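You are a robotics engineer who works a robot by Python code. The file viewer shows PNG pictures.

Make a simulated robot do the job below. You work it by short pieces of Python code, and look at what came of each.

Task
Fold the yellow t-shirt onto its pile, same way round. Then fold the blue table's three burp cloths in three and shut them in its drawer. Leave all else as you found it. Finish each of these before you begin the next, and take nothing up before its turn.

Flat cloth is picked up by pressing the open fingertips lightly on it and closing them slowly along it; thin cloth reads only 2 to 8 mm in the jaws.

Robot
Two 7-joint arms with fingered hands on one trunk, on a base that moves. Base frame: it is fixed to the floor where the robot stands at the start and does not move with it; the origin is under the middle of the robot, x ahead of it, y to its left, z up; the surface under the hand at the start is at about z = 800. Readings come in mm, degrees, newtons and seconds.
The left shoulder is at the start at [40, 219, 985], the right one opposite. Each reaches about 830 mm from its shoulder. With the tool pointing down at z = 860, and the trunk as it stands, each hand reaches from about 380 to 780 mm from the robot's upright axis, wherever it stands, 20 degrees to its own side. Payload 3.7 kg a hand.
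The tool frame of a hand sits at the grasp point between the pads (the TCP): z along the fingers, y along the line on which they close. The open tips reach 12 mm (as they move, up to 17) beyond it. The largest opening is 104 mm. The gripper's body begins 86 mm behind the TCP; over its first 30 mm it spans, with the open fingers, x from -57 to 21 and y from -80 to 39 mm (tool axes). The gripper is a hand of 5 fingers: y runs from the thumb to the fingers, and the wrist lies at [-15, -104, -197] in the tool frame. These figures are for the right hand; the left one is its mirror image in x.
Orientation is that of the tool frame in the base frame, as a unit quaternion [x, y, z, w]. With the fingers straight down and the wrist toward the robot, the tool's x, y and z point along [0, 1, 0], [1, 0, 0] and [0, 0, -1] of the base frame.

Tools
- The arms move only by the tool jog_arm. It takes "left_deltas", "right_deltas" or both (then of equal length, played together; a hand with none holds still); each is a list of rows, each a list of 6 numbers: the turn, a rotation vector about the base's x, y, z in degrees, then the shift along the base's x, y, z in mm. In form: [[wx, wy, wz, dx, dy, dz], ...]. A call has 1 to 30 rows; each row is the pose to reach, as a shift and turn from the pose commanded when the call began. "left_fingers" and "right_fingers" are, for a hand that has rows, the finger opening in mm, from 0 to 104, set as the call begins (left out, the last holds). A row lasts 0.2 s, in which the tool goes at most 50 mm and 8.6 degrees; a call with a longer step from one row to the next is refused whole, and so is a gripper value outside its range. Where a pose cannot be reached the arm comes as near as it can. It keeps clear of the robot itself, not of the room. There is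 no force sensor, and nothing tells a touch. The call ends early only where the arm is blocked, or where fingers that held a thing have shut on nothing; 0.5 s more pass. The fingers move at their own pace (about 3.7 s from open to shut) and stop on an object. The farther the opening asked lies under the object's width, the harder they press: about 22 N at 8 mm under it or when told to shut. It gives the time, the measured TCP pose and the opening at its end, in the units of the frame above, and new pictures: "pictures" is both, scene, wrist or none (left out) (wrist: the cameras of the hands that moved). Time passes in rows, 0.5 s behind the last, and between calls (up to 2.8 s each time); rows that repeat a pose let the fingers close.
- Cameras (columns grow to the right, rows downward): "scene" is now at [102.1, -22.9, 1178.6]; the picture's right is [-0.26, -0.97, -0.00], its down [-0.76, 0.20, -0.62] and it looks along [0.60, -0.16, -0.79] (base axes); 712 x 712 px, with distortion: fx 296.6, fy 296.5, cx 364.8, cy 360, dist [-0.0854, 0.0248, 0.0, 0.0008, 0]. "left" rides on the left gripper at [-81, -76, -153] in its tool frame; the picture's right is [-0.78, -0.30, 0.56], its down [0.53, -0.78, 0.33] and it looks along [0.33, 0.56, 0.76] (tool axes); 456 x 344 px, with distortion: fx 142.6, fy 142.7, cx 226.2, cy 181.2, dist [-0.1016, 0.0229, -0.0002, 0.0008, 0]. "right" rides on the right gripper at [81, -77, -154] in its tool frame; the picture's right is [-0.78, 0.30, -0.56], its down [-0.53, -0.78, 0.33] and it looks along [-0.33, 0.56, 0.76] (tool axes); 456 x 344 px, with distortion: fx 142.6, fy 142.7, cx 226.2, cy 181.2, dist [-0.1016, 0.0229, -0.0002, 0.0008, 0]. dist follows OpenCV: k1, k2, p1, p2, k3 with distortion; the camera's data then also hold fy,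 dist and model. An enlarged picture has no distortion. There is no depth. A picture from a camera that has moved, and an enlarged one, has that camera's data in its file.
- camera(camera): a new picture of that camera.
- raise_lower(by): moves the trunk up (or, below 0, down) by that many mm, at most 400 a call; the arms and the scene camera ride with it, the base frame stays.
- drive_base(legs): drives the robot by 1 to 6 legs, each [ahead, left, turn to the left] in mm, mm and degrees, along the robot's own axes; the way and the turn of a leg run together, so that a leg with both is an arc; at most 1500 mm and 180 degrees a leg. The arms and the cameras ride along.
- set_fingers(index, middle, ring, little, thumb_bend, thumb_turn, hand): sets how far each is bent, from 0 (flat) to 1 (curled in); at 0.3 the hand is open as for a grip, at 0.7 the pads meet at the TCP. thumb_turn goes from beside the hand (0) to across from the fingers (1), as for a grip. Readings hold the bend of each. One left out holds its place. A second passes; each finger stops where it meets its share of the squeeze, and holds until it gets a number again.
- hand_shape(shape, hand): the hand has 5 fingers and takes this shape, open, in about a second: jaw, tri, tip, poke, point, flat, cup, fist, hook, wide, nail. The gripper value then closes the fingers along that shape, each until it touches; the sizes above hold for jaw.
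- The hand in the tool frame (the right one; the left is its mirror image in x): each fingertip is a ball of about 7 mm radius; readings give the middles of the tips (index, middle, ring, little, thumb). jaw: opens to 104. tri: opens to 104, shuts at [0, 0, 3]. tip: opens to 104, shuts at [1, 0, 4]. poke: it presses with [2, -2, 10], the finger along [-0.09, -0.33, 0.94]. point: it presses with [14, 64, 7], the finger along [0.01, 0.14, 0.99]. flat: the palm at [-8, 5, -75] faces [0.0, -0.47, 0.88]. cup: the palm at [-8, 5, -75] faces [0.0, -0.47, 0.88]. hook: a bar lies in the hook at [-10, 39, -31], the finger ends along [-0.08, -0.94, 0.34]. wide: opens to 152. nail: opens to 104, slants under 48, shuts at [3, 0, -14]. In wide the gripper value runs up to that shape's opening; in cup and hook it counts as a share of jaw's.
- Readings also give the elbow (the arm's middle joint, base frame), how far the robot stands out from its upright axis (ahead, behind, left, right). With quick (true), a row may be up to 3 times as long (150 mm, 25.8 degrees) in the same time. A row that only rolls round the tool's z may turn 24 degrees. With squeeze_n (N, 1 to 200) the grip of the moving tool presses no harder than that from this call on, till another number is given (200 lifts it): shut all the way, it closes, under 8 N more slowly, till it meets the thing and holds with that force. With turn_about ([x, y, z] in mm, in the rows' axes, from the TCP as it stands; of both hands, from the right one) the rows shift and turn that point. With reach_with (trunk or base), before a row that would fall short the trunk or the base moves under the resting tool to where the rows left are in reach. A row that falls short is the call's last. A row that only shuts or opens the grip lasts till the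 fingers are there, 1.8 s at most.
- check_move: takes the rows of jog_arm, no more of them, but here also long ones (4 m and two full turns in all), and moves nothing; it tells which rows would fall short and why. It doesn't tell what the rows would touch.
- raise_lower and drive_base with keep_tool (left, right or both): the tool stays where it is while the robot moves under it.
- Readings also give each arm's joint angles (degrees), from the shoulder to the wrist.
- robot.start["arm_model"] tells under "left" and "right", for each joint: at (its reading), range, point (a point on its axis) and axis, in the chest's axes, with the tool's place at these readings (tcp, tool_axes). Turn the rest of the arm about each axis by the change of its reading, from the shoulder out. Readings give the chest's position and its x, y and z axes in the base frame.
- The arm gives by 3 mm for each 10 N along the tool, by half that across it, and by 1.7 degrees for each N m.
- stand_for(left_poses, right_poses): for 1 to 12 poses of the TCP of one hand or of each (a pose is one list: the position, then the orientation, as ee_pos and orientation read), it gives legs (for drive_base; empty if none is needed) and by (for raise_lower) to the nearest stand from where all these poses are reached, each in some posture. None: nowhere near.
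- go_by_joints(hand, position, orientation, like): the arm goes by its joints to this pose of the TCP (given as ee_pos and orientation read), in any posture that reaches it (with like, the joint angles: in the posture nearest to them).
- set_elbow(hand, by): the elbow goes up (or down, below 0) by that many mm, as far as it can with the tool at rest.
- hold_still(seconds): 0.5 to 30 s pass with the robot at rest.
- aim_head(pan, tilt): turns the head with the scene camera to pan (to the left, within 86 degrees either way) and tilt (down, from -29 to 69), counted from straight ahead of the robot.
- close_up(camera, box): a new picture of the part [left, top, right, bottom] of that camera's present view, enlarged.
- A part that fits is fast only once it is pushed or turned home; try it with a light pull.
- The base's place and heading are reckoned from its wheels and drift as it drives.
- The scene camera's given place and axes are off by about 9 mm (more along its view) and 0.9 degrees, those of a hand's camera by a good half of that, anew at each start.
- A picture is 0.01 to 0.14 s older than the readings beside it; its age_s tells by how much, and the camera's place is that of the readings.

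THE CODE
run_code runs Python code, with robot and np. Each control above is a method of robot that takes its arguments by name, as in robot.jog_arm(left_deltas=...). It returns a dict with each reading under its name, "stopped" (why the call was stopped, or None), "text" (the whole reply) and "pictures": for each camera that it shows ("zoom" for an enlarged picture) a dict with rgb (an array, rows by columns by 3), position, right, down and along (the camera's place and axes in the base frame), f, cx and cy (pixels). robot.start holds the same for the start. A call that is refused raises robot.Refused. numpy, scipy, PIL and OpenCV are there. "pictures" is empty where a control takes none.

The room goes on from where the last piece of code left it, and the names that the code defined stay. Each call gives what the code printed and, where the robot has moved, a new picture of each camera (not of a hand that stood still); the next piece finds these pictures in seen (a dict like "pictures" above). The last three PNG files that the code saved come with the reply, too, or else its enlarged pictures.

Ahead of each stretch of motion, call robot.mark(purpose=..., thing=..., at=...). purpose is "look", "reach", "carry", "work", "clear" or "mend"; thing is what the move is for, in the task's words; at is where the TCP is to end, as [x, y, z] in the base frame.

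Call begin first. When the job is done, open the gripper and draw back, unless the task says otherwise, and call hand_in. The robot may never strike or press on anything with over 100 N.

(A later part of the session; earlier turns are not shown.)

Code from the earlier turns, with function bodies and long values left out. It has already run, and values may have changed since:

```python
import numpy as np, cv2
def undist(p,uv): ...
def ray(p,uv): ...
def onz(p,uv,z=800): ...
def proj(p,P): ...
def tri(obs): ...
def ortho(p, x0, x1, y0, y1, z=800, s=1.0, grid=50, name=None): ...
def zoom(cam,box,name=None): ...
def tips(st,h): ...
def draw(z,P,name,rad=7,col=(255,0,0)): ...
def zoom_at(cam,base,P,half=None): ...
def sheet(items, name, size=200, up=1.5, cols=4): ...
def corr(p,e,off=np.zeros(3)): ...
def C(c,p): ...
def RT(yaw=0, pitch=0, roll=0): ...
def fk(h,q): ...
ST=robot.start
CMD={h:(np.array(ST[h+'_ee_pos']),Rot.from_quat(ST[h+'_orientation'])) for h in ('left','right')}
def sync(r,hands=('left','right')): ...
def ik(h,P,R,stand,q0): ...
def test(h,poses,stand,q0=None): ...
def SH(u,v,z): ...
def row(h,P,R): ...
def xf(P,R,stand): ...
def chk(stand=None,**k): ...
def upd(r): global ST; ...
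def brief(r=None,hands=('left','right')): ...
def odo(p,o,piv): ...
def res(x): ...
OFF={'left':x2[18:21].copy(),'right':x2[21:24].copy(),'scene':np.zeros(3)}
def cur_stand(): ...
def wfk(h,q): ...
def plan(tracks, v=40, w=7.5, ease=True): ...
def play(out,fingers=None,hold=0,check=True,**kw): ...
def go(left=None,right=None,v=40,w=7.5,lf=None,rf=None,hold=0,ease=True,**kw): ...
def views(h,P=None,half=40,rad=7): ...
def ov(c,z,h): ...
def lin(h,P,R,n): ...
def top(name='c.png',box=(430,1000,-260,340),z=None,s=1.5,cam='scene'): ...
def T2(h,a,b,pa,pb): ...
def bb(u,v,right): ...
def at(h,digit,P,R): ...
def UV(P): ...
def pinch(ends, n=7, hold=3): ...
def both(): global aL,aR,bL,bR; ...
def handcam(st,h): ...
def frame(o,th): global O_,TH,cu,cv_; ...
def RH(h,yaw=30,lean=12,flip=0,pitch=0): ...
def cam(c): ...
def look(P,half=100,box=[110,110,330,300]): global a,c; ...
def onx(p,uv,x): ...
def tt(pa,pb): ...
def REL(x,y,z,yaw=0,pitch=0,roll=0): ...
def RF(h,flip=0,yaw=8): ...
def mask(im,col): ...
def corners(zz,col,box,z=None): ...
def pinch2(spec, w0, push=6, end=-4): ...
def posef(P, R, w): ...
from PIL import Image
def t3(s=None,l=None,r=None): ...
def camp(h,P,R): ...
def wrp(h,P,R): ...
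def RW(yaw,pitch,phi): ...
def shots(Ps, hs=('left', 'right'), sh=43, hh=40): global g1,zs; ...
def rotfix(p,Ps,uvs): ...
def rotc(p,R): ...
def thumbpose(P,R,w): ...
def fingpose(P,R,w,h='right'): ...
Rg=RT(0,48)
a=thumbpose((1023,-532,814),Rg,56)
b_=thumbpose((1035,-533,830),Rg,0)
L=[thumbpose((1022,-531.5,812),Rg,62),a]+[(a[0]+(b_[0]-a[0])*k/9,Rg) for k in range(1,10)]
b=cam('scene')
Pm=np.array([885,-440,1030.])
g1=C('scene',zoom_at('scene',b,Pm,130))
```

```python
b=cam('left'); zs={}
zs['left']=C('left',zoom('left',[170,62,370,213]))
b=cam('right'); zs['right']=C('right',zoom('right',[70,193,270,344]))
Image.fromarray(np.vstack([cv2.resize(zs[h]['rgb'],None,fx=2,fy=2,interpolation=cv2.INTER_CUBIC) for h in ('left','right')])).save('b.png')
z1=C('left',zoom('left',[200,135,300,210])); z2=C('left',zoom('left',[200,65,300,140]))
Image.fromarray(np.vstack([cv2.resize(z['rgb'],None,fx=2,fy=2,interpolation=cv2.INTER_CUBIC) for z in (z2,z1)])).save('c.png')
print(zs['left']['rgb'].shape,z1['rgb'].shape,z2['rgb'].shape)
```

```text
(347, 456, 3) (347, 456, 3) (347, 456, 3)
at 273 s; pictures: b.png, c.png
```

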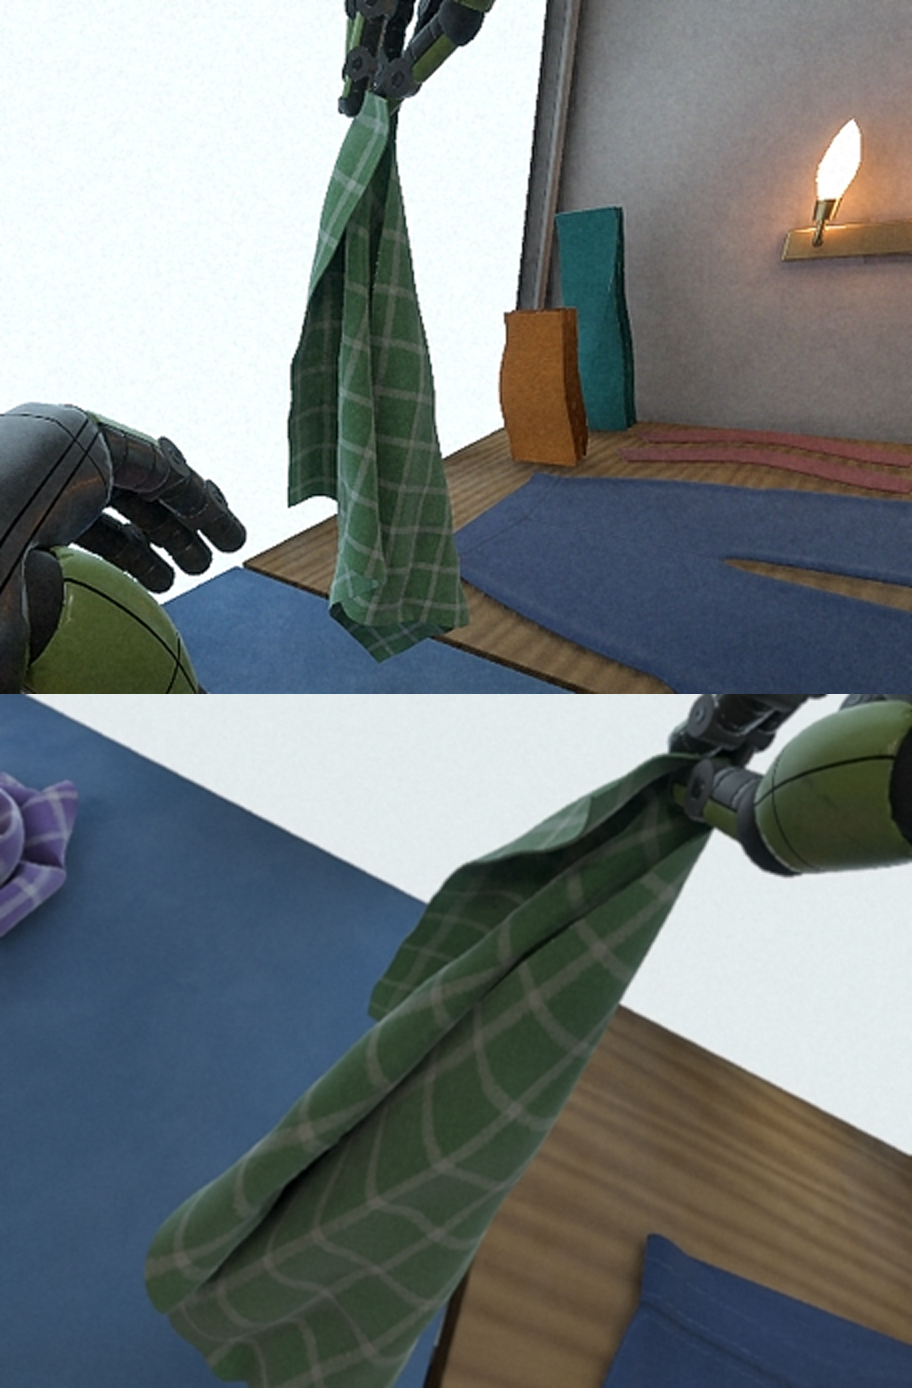

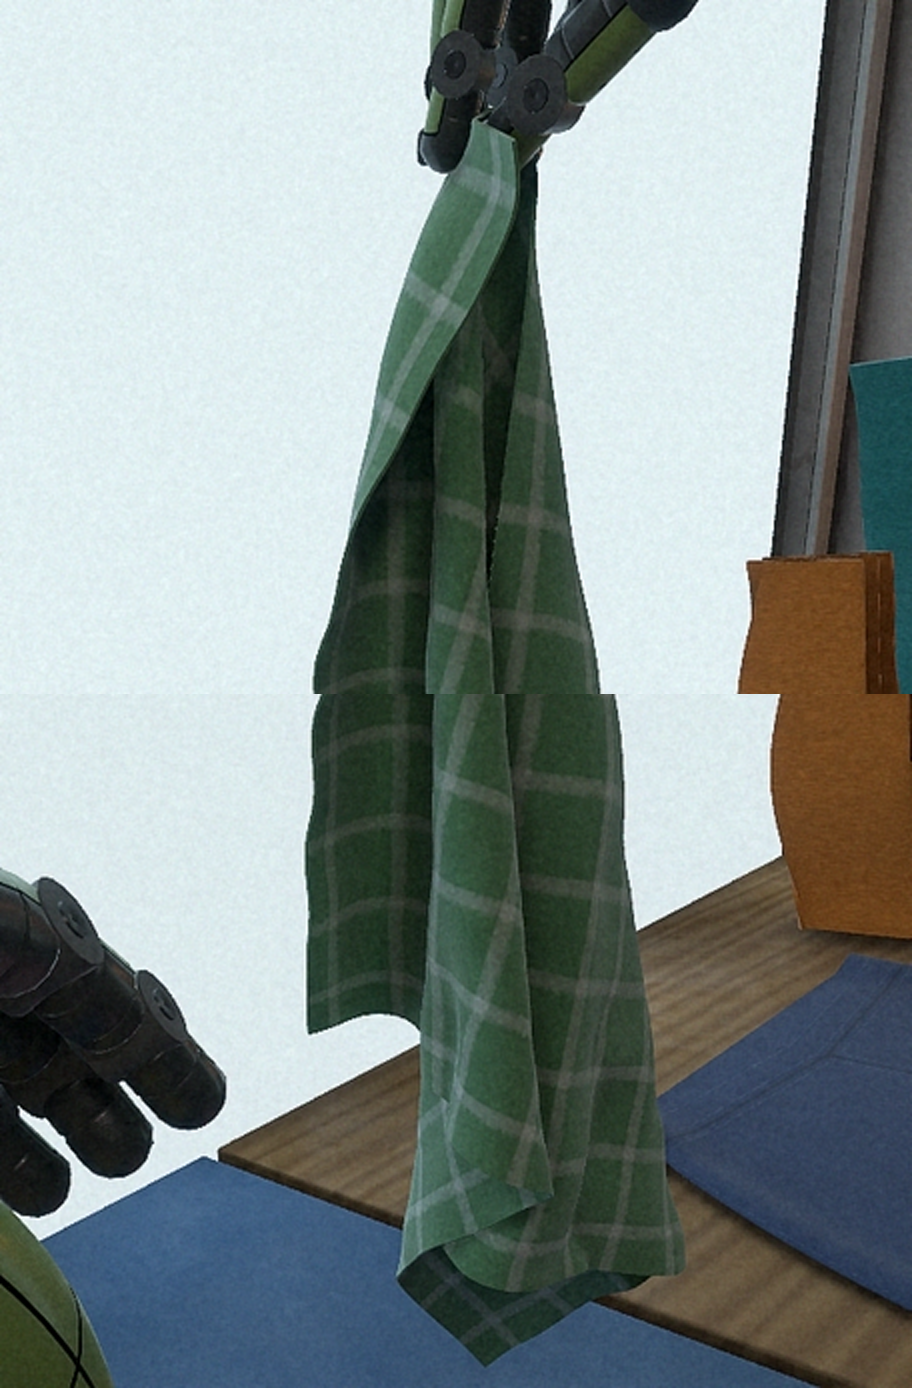

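```python
b=cam('scene'); Pm=np.array([915,-440,1010.])
g1=C('scene',zoom_at('scene',b,Pm,48)); Image.fromarray(g1['rgb']).resize((1200,1200),Image.LANCZOS).save('a.png')
zs={}
zs['left']=C('left',zoom('left',[205,123,285,183]))
zs['right']=C('right',zoom('right',[125,222,205,282]))
Image.fromarray(np.vstack([cv2.resize(zs[h]['rgb'],None,fx=2,fy=2,interpolation=cv2.INTER_CUBIC) for h in ('left','right')])).save('b.png')
print(zs['left']['position'],zs['right']['position'],g1['position'])
```

```text
[ 636.7 -139.6 1152.9] [ 722.  -404.3 1310.5] [ 355.5 -398.  1331.4]
at 273 s; pictures: a.png, b.png
```

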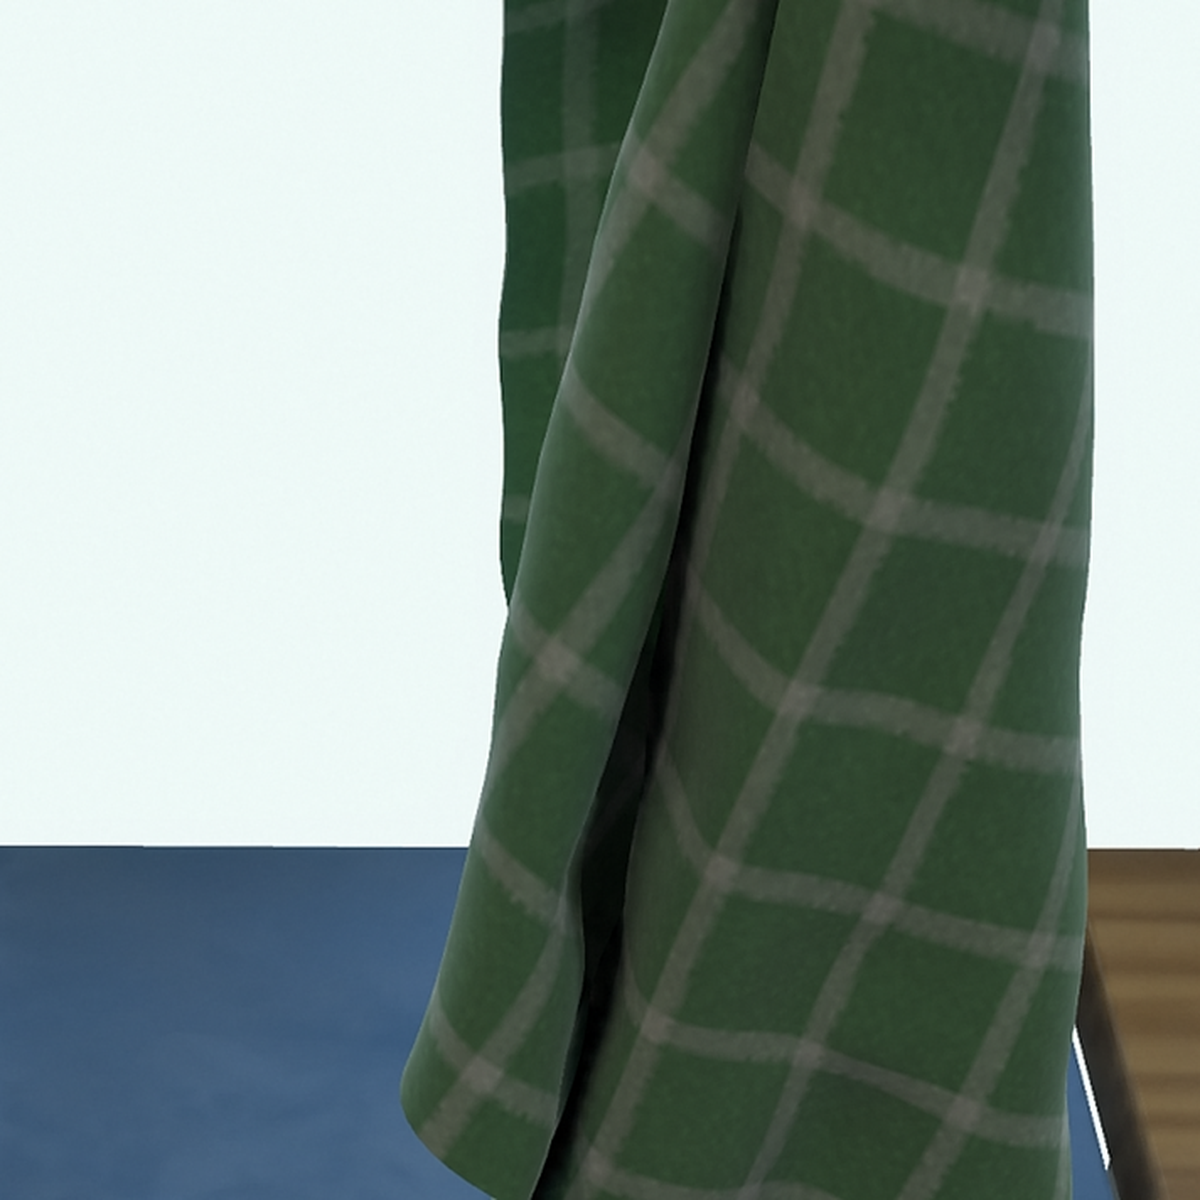

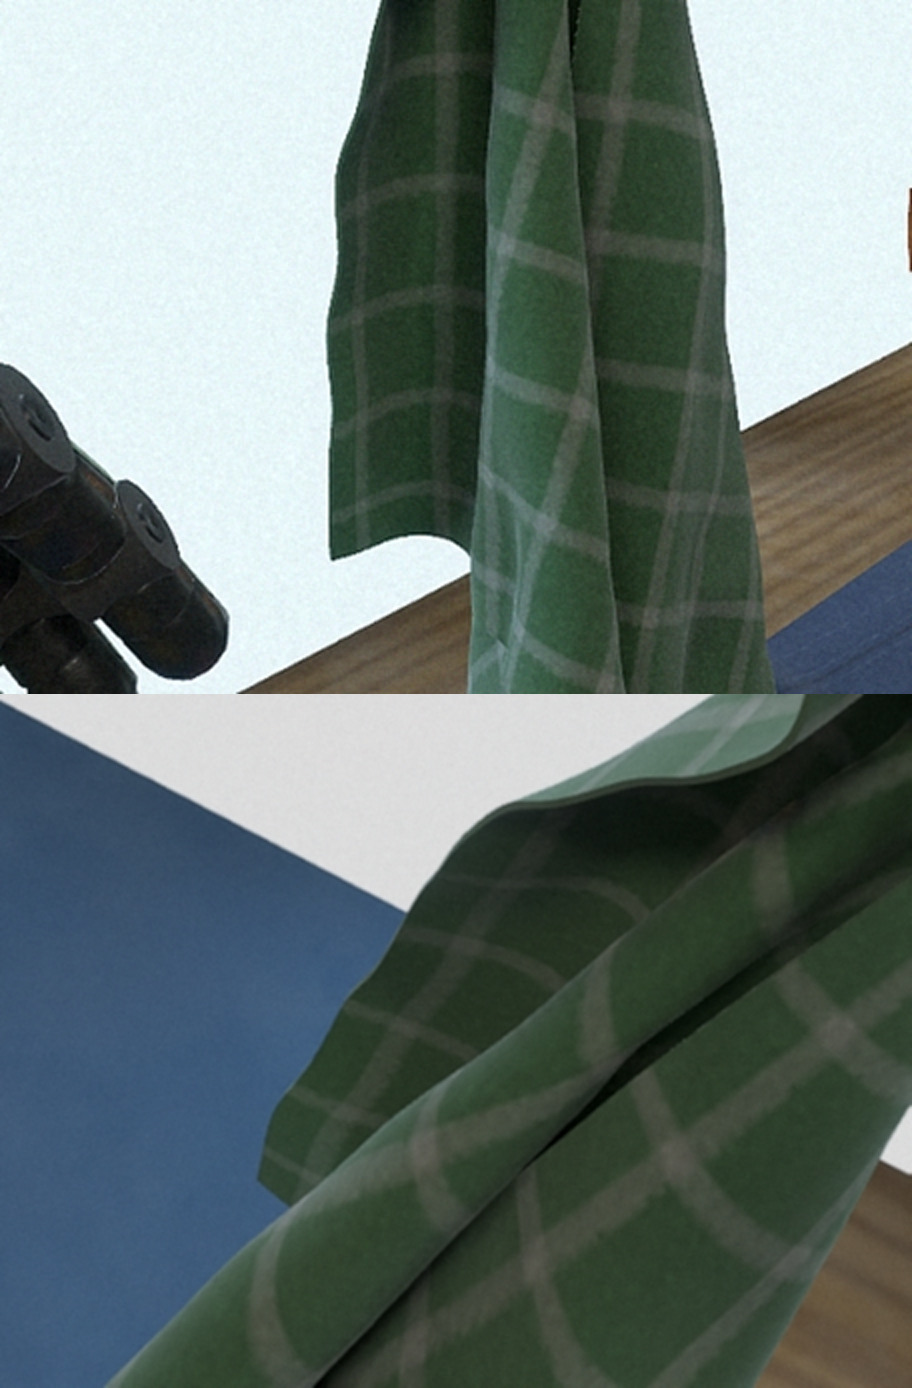

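```python
for n,a in dict(H=dict(l=(331,560),r=(258,1181)),e1=dict(l=(331,522),r=(265,1154)),c1=dict(l=(362,505),r=(315,1180)),e2=dict(l=(333,435),r=(290,1092)),c2=dict(l=(362,410),r=(340,1115)),
   e3=dict(l=(329,326),r=(345,1003)),c3=dict(l=(362,310),r=(402,1025)),e4=dict(l=(338,215),r=(398,932)),c4=dict(l=(360,202),r=(470,950))).items(): print(n,*t3(**a))
for n,a in dict(e2=dict(l=(333,435),s=(503,508)),e3=dict(l=(329,326),s=(500,345)),c3=dict(l=(362,310),s=(567,340)),e4=dict(l=(338,215),s=(505,187)),c4=dict(l=(360,202),s=(577,162)),
   front=dict(l=(583,408),s=(555,660))).items(): print('s',n,*t3(**a))
H=t3(l=(331,560),r=(258,1181))[0]; print((proj(g1,H)+.5)*1200/712)
```

```text
H [ 942.9 -437.4  990.1] [3.9, 3.9]
e1 [ 938.9 -434.4 1003.4] [3.8, 3.8]
c1 [ 937.2 -445.3 1005.7] [3.8, 3.8]
e2 [ 931.3 -429.5 1031.3] [3.5, 3.5]
c2 [ 928.7 -439.1 1036.1] [4.0, 4.0]
e3 [ 927.4 -426.6 1061.7] [3.4, 3.4]
c3 [ 926.5 -437.5 1064. ] [2.9, 2.9]
e4 [ 920.3 -425.1 1090.3] [3.5, 3.5]
c4 [ 923.7 -437.2 1091.2] [3.9, 3.9]
s e2 [ 930.6 -426.9 1030. ] [3.9, 3.9]
s e3 [ 926.  -423.7 1060.2] [4.3, 4.3]
s c3 [ 924.2 -434.2 1062.2] [4.4, 4.4]
s e4 [ 918.4 -422.  1088.4] [4.6, 4.6]
s c4 [ 921.8 -433.  1090.2] [4.0, 4.0]
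s front [ 853.4 -432.8 1047.2] [3.6, 3.6]
[[542.4 665.9]]
at 273 s; pictures: none, as the robot has not moved
```

```python
Rh=RT(5,12,-92); print(Rh.as_matrix().round(2))
q=test('left',[((860,-330,1030),RT(-8,20,-70)),((934,-400,1013),Rh),((936,-450,1013),Rh)],cur_stand())
robot.mark(purpose='reach',thing='green burp cloth',at=[936,-450,1013])
go(left=[((880,-320,1025),RT(-6,18,-75)),((934,-402,1013),Rh)],lf=40,v=32)
brief(hands=['left']); print(np.round(tips(ST,'left'),1))
shots(np.array([935,-425,1015.]),sh=48,hh=42)
```

```text
[[ 0.2  1.   0.1]
 [-0.   0.1 -1. ]
 [-1.   0.2  0. ]]
left [ 860 -330 1030] [ 49.  27. -33.  79. 104. -41.   8.] err 0.0 elbow [507. -34. 956.]
left [ 934 -400 1013] [ 48.   3. -21.  55. 109. -36.  -3.] err 0.0 elbow [ 534. -155.  936.]
left [ 936 -450 1013] [ 50.  -1. -25.  52. 111. -31.  -6.] err 0.0 elbow [ 541. -181.  944.]
t 274.9 base [253.8, -398.5, 3.4] chest [261.0, -402.3, 1133.8]
left [ 933.6 -403.  1012. ] d [-0.4 -1.  -1. ] w 40.7 q [ 54.  12. -43.  56. 139. -26. -14.] elb [ 542. -112.  960.]
[[ 959.5 -404.5 1024.2]
 [ 963.8 -404.  1007.5]
 [ 966.7 -402.   991.6]
 [ 969.3 -388.4  975.5]
 [ 906.6 -408.4 1006.5]]
at 275 s; pictures: scene, left, a.png, b.png
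```

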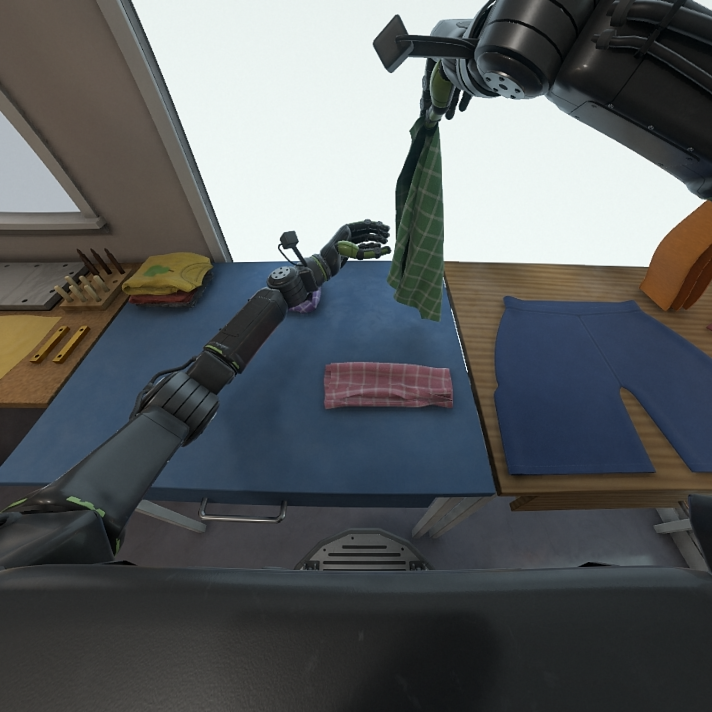

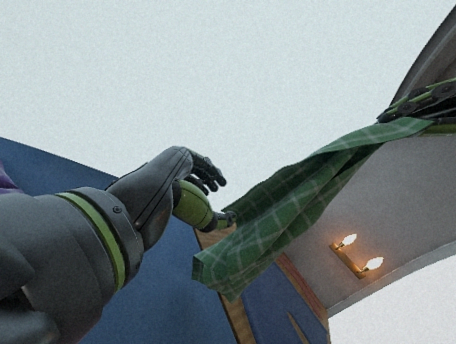

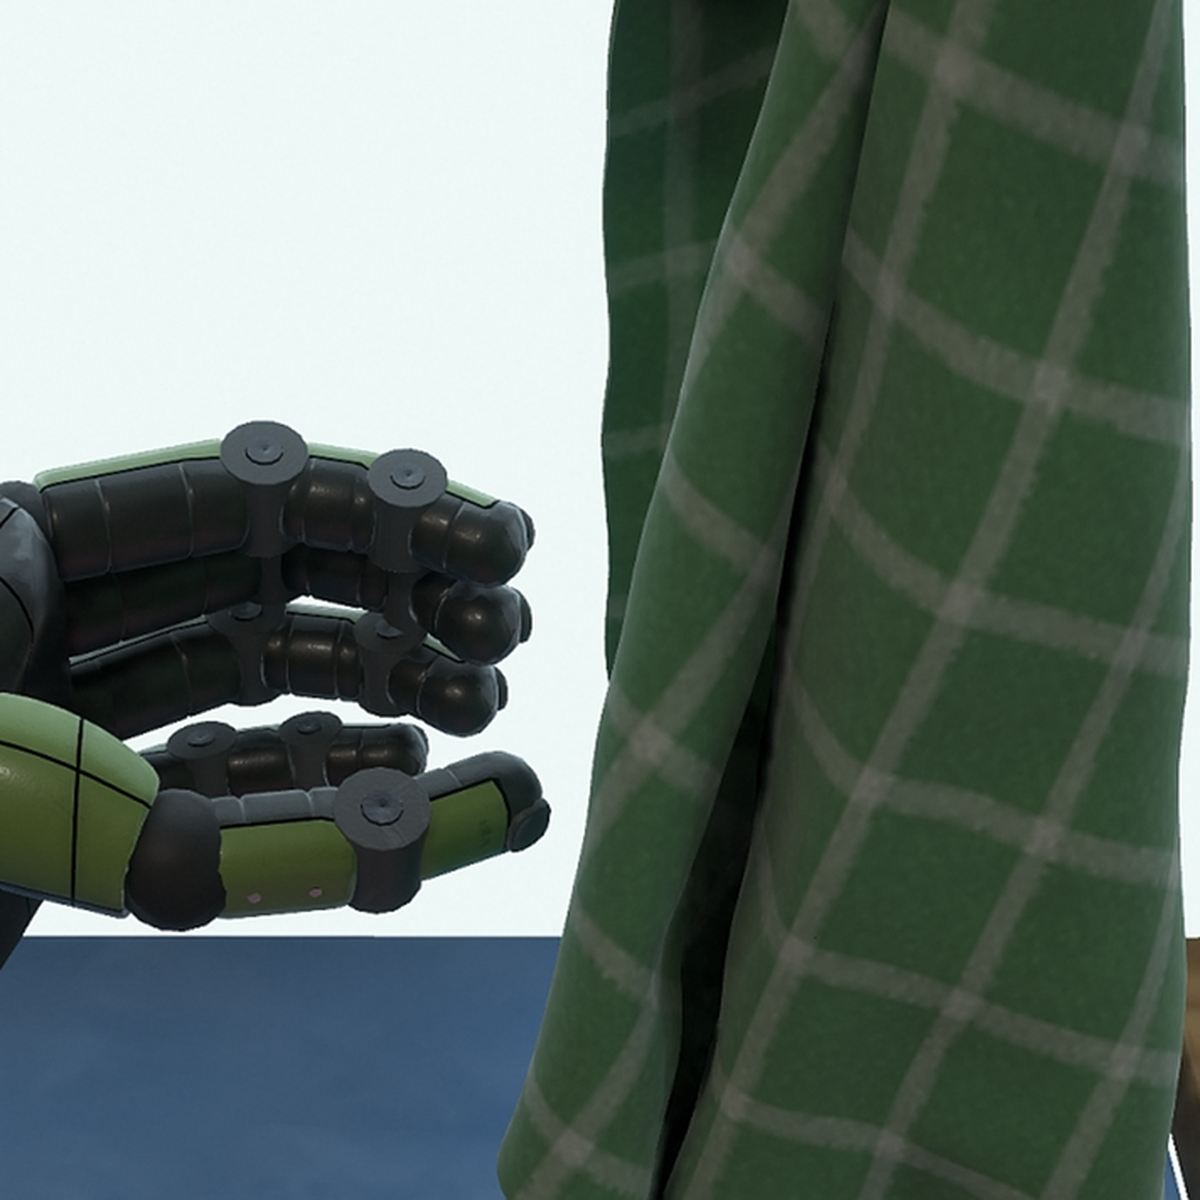

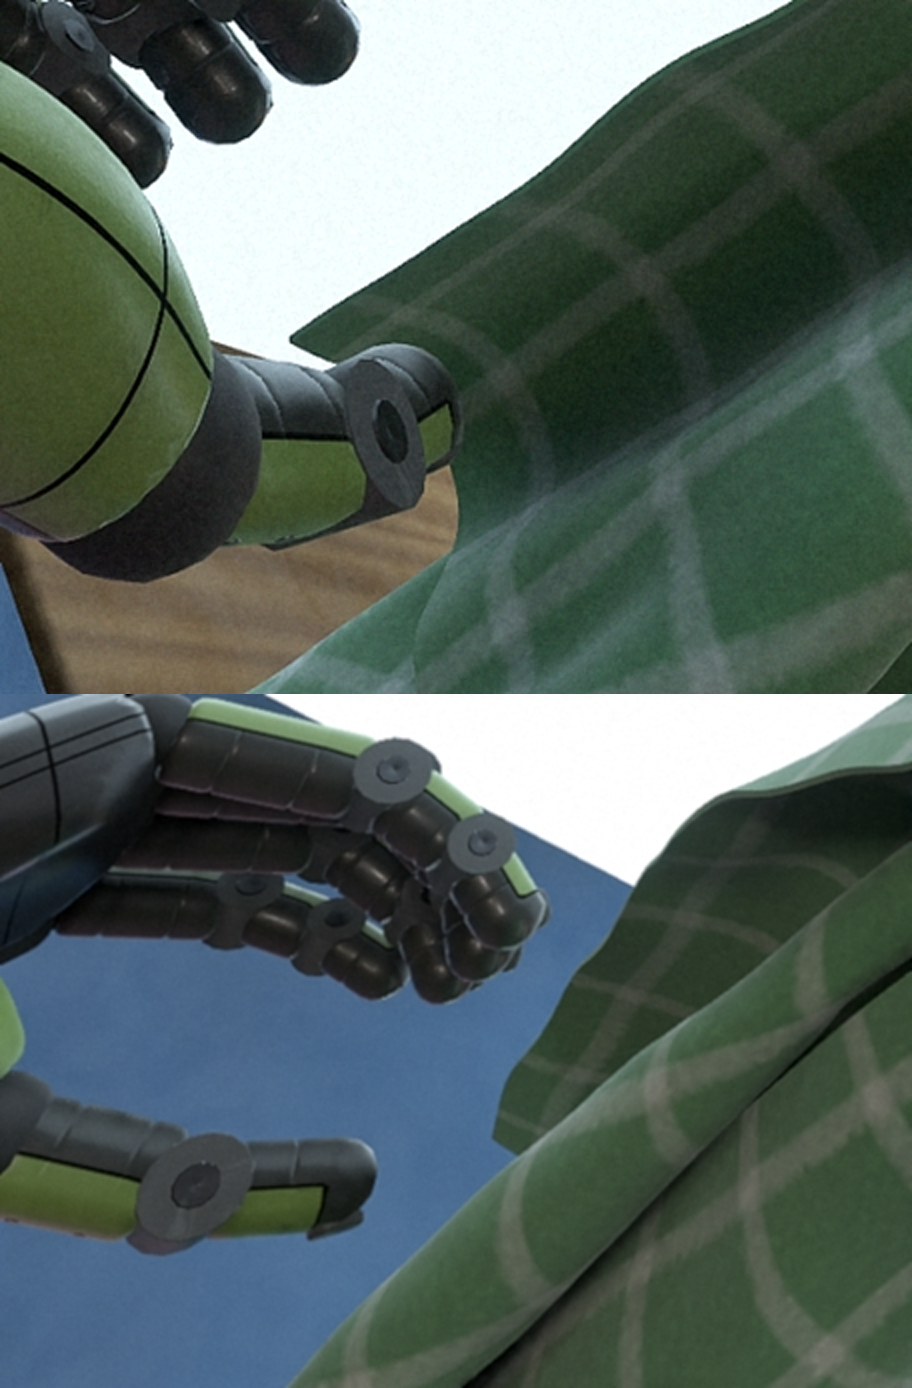

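```python
tp=tips(ST,'left')
zs['left']['position']=np.array(zs['left']['position'])-OFF['left']
print('left',(proj(zs['left'],tp)+.5)*2)
zs['right']=rotc(zs['right'],rotfix(zs['right'],tp[[0,4]],(np.array([(507,912-694),(338,1178-694)])+.5)/2-.5))
print('right',(proj(zs['right'],tp)+.5)*2+[0,694])
for n,a in dict(idx=dict(l=(310,35),r=(507,912)),H=dict(l=(290,340),r=(493,1138)),e1=dict(l=(352,298),r=(500,1112)),c1=dict(l=(400,315),r=(545,1137)),e2=dict(l=(508,200),r=(522,1057)),c2=dict(l=(560,212),r=(572,1078)),
   e3=dict(l=(668,68),r=(577,975)),c3=dict(l=(705,85),r=(628,997))).items(): print(n,*t3(**a))
```

```text
left [[312.4  44.5]
 [216.1 102.6]
 [124.4 157.2]
 [-23.2 186.4]
 [399.7 430.7]]
right [[ 511.7  907.9]
 [ 487.1  937.9]
 [ 455.9  966.1]
 [ 380.9  971.6]
 [ 333.5 1184.1]]
idx [ 959.1 -403.8 1024.4] [1.1, 1.1]
H [ 941.  -430.4  988.4] [2.0, 2.0]
e1 [ 937.4 -427.8 1001.3] [1.8, 1.8]
c1 [ 936.7 -438.7 1002.3] [2.2, 2.2]
e2 [ 929.3 -423.5 1029.5] [1.8, 1.8]
c2 [ 928.8 -434.1 1032. ] [2.2, 2.2]
e3 [ 927.5 -422.2 1057.4] [1.4, 1.4]
c3 [ 928.1 -432.8 1058.8] [2.0, 2.0]
at 275 s; pictures: none, as the robot has not moved
```

```python
Pg=np.array([934,-443,1011.])
play({'left':lin('left',Pg,Rh,4)},{'left':26})
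play({'left':[(Pg,Rh)]},{'left':0},hold=1)
brief(hands=['left']); print(ST['left_fingertips'])
shots(np.array([935,-440,1012.]),sh=48,hh=42)
```

```text
t 278.8 base [253.9, -398.5, 3.4] chest [261.0, -402.5, 1133.8]
left [ 933.8 -443.3 1011.1] d [-0.2 -0.3  0.1] w 0.0 q [ 54.   7. -44.  54. 137. -24. -15.] elb [ 547. -140.  960.]
[[-5.8, 4.2, 4.5], [10.7, 1.7, 5.2], [27.8, -0.2, 0.0], [42.7, 2.1, -12.7], [0.3, -8.1, 3.6]]
at 279 s; pictures: scene, left, a.png, b.png
```

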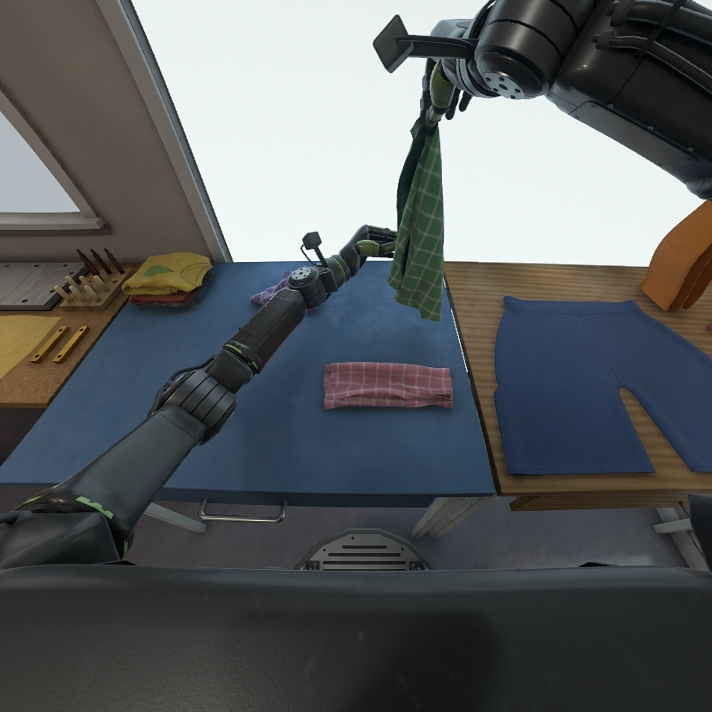

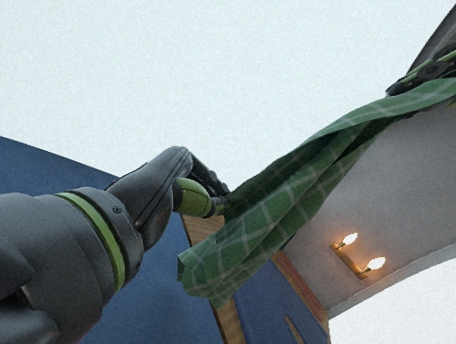

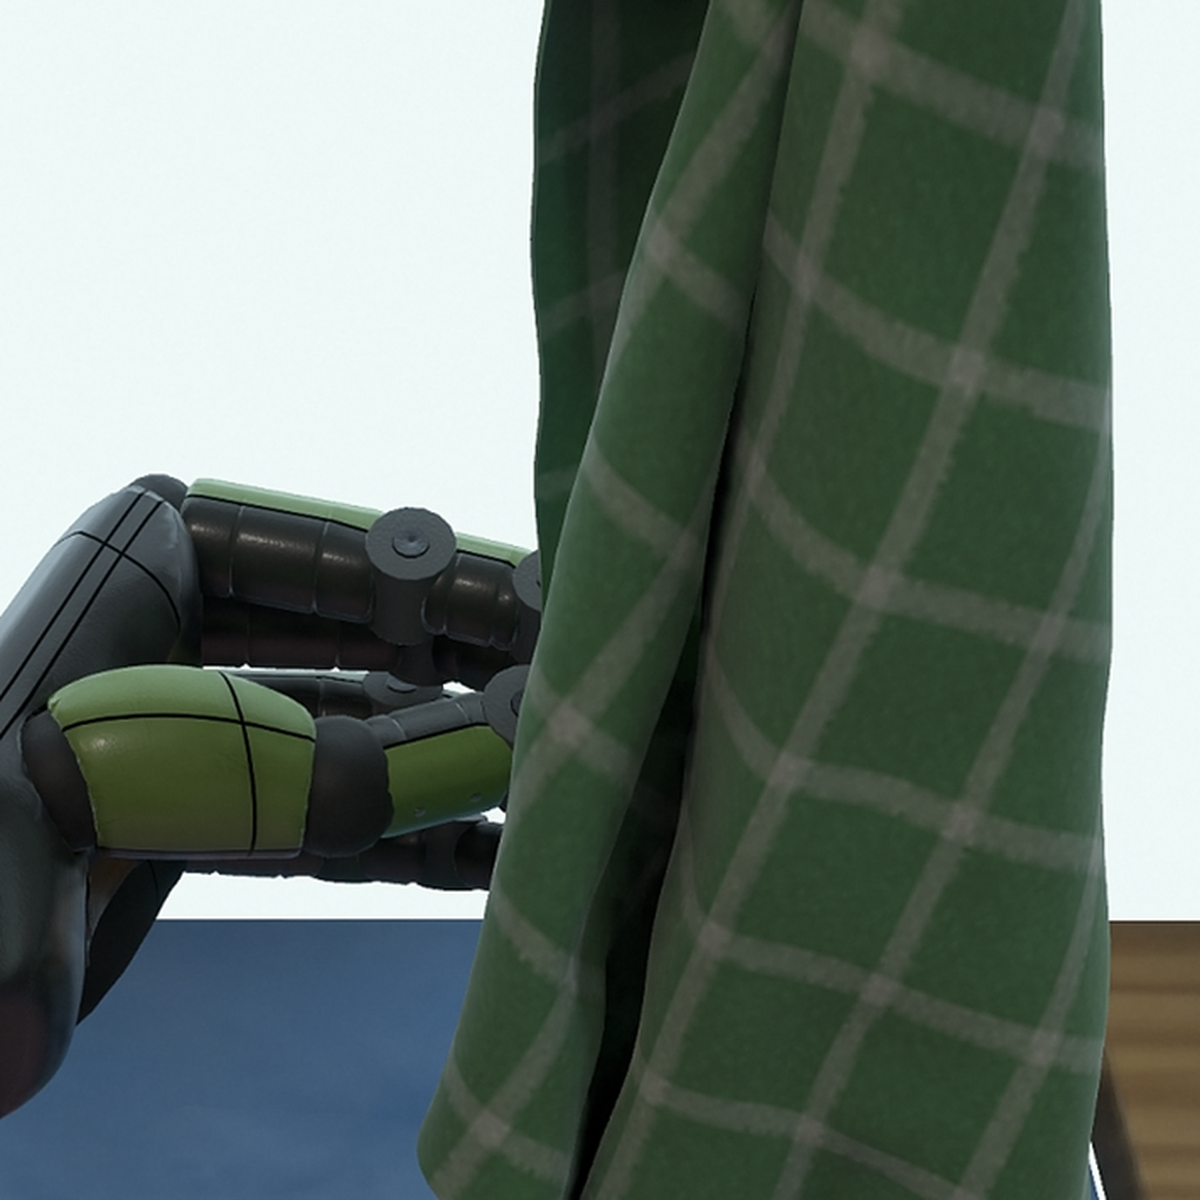

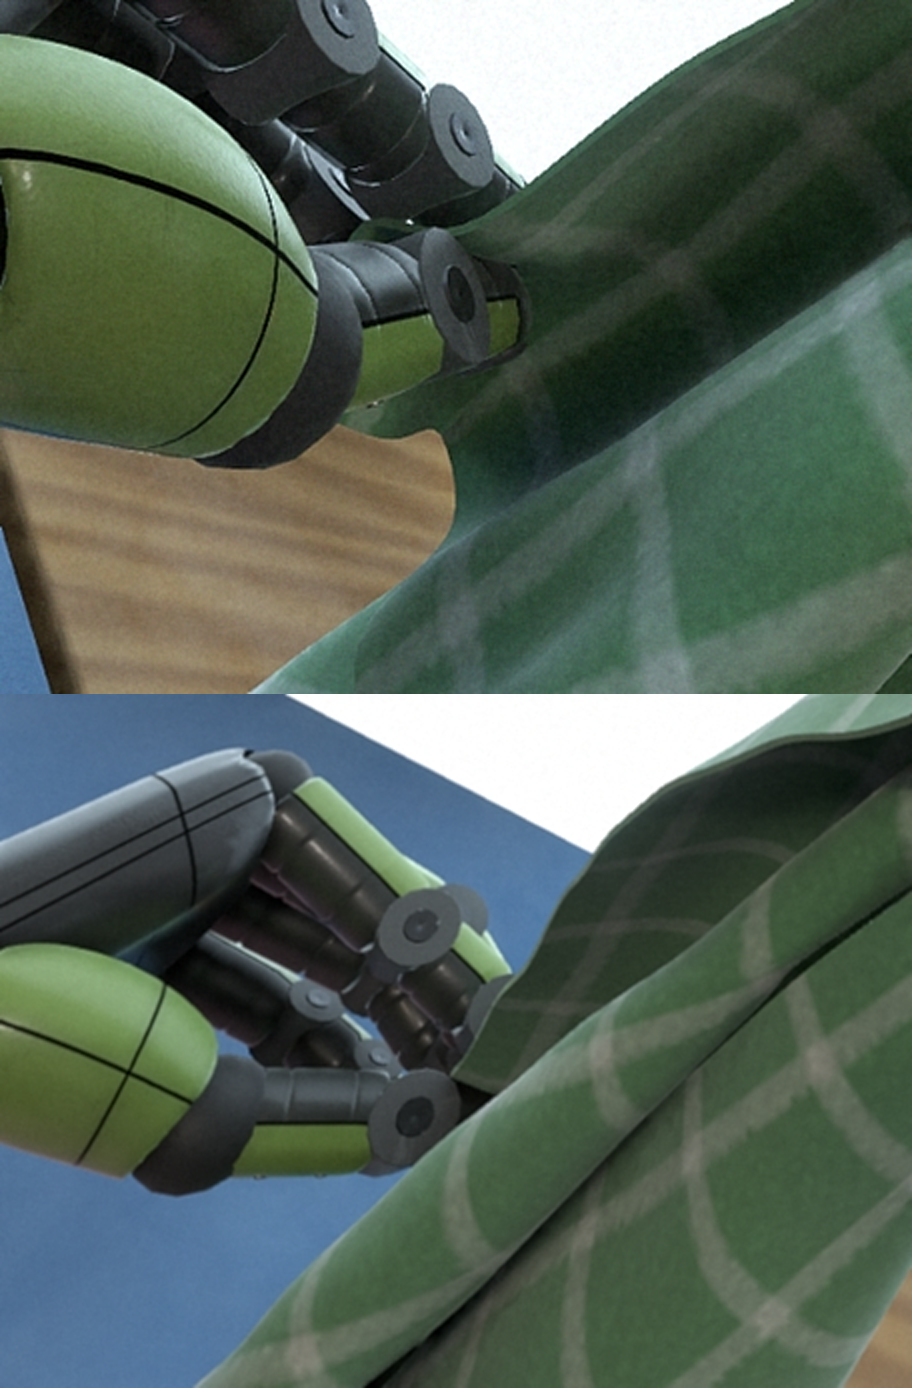

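```python
S=cur_stand()
ql=test('left',[((935,-360,1060),RT(0,18,-70)),((950,-305,1150),RT(-8,26,-40)),((1000,-305,1215),RT(-12,38,-10)),((1040,-305,1180),RT(-12,42,-10)),((800,-310,1060),RT(-15,30,-10)),((960,-308,900),RT(-15,15,-10)),((830,-310,815),RT(-15,38,-8))],S)
qr=test('right',[((900,-490,1230),RT(8,36,15)),((950,-520,1210),RT(5,34,35)),((1000,-535,1188),RT(3,38,50)),((1040,-535,1153),RT(3,42,50)),((800,-540,1033),RT(5,28,55)),((960,-538,873),RT(5,10,55)),((857,-540,830),RT(22,38,40))],S)
```

```text
left [ 935 -360 1060] [ 60.  19. -40.  65.  96. -35.  16.] err 0.0 elbow [554. -75. 997.]
left [ 950 -305 1150] [ 80.  24. -47.  64.  80. -48.  20.] err 0.0 elbow [ 574.  -49. 1095.]
left [1000 -305 1215] [ 94.  17. -59.  57.  56. -45.  25.] err 0.0 elbow [ 589.  -86. 1166.]
left [1040 -305 1180] [ 91.  13. -62.  47.  58. -33.  19.] err 0.0 elbow [ 596. -106. 1151.]
left [ 800 -310 1060] [ 74.  43. -63. 118.  39. -61.  59.] err 0.0 elbow [ 513.   35. 1076.]
left [ 960 -308  900] [ 70.  19. -65.  61.  55. -44.  23.] err 0.0 elbow [ 572.  -79. 1037.]
left [ 830 -310  815] [ 22.  24. -38.  98.   3. -29.  37.] err 0.0 elbow [405. -55. 867.]
right [ 900 -490 1230] [ 99.  41. -68.  94.  53. -58.  55.] err 0.0 elbow [ 571. -796. 1182.]
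right [ 950 -520 1210] [ 85.  40. -53.  78.  73. -44.  33.] err 0.0 elbow [ 577. -793. 1126.]
right [1000 -535 1188] [ 74.  26. -27.  57.  87. -45.  -1.] err 0.0 elbow [ 601. -735. 1072.]
right [1040 -535 1153] [ 75.  17. -14.  38.  89. -46. -25.] err 0.0 elbow [ 616. -688. 1076.]
right [ 800 -540 1033] [ 24.  37.  -5. 110.  79. -48.  21.] err 0.0 elbow [ 444. -802.  912.]
right [ 960 -538  873] [ 50.  19. -13.  44.  85. -55. -12.] err 0.0 elbow [ 562. -702.  957.]
right [ 857 -540  830] [ 24.  19.  -1.  70.  96. -57. -49.] err 0.0 elbow [ 459. -713.  869.]
at 279 s; pictures: none, as the robot has not moved
```

```python
PR0=CMD['right'][0].copy();PL0=CMD['left'][0].copy()
PR1=np.array([985,-538,1195.]); LL=[];LR=[]
for t,RLk,RRk in [(.25,RT(2,15,-76),RT(8,37,10)),(.5,RT(-2,20,-55),RT(7,36,24)),(.75,RT(-7,27,-33),RT(5,35,38)),(1,RT(-10,35,-14),RT(4,35,50))]:
    pr=PR0+(PR1-PR0)*t; th=np.radians(7+(97-7)*t); dx=50*(1-t)**1.5-10*t; rr=np.sqrt((221+5*t**3)**2-dx**2)
    LR.append((pr,RRk)); LL.append((pr+[dx,rr*np.sin(th),-rr*np.cos(th)],RLk))
print([p.round() for p,_ in LL])
robot.mark(purpose='work',thing='green burp cloth',at=LL[-1][0].tolist())
go(left=LL,right=LR,v=32)
brief()
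def hang(Pm,half=130):
    global g1,zs
    b=cam('scene'); g1=C('scene',zoom_at('scene',b,Pm,half)); Image.fromarray(g1['rgb']).resize((1200,1200),Image.LANCZOS).save('a.png')
hang(np.array([985,-425,1030.]),115)
```

```text
[array([ 940., -379., 1034.]), array([ 948., -330., 1079.]), array([ 959., -306., 1145.]), array([ 975., -314., 1223.])]
t 283.0 base [253.8, -398.5, 3.4] chest [261.3, -402.2, 1132.8]
left [ 974.9 -314.5 1222.2] d [-0.1 -0.6 -0.3] w 0.0 q [ 120.   22. -109.   63.   88.  -26.   43.] elb [ 544.  -66. 1277.]
right [ 984.6 -538.3 1196. ] d [-0.4 -0.3  1. ] w 0.0 q [ 84.  38. -56.  61. 109. -35.   3.] elb [ 580. -785. 1119.]
at 283 s; pictures: scene, right, left, a.png
```

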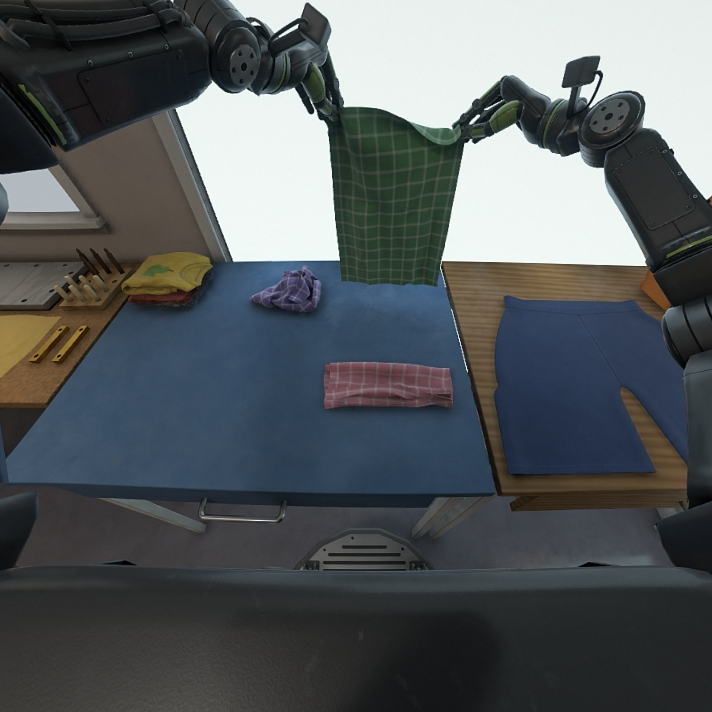

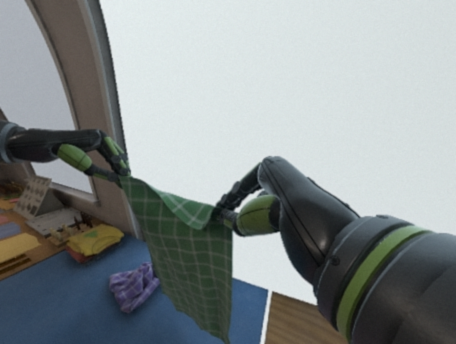

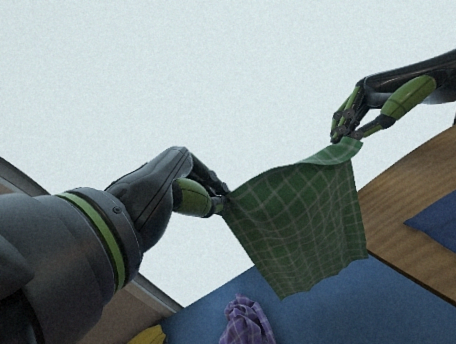

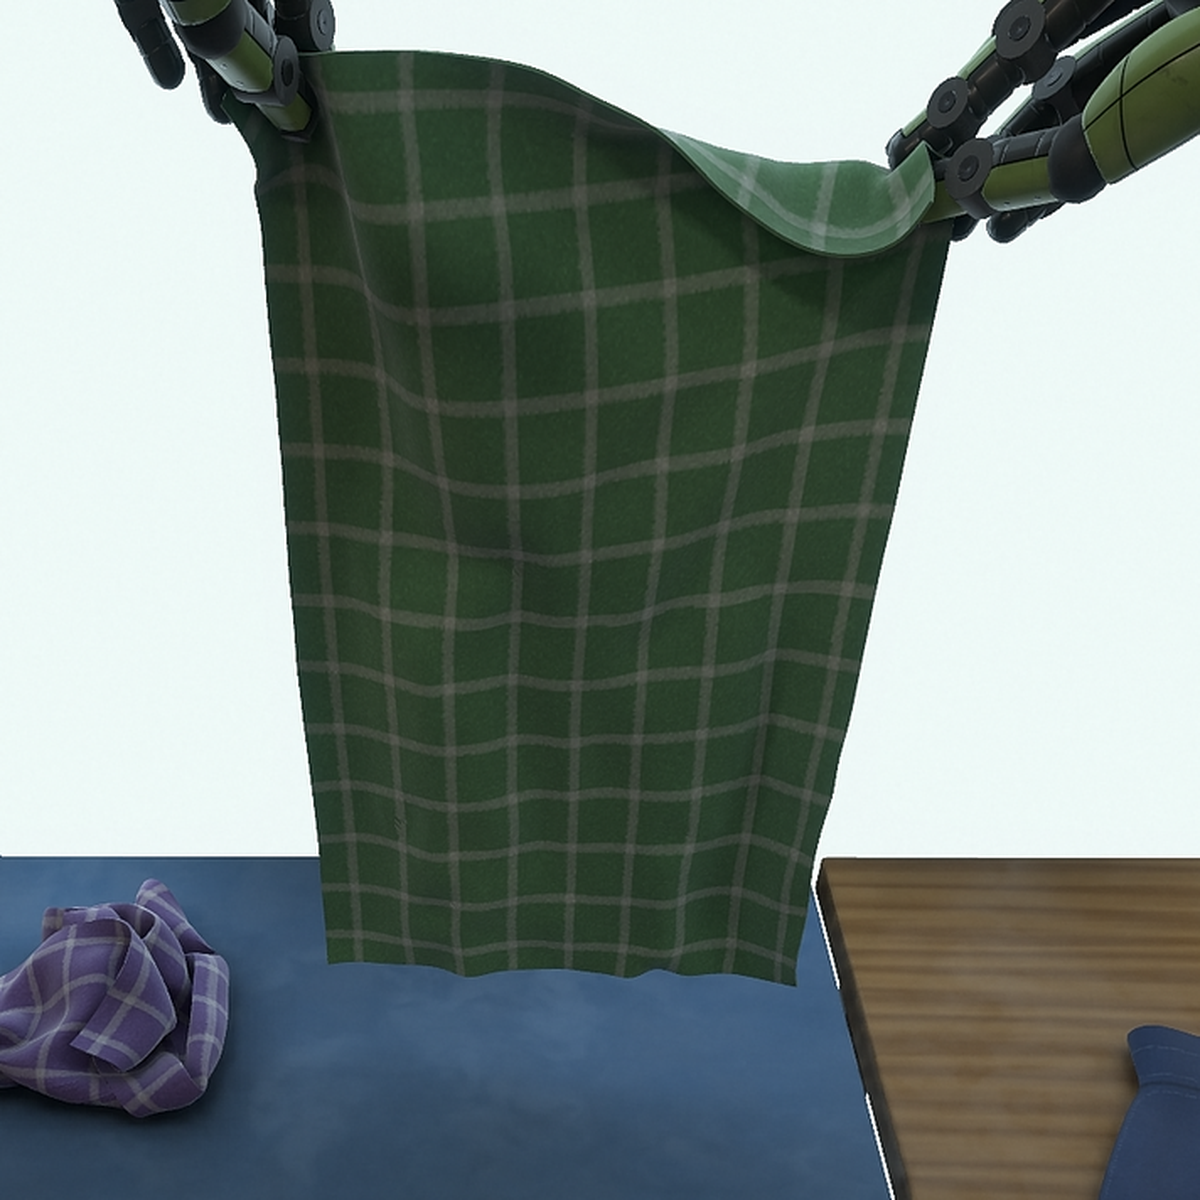

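```python
hang(np.array([985,-425,1030.]),115)
zs={'left':C('left',zoom('left',[250,215,390,320])),'right':C('right',zoom('right',[130,239,270,344]))}
Image.fromarray(np.vstack([cv2.resize(zs[h]['rgb'],None,fx=2,fy=2,interpolation=cv2.INTER_CUBIC) for h in ('left','right')])).save('b.png')
```

```text
at 285 s; pictures: a.png, b.png
```

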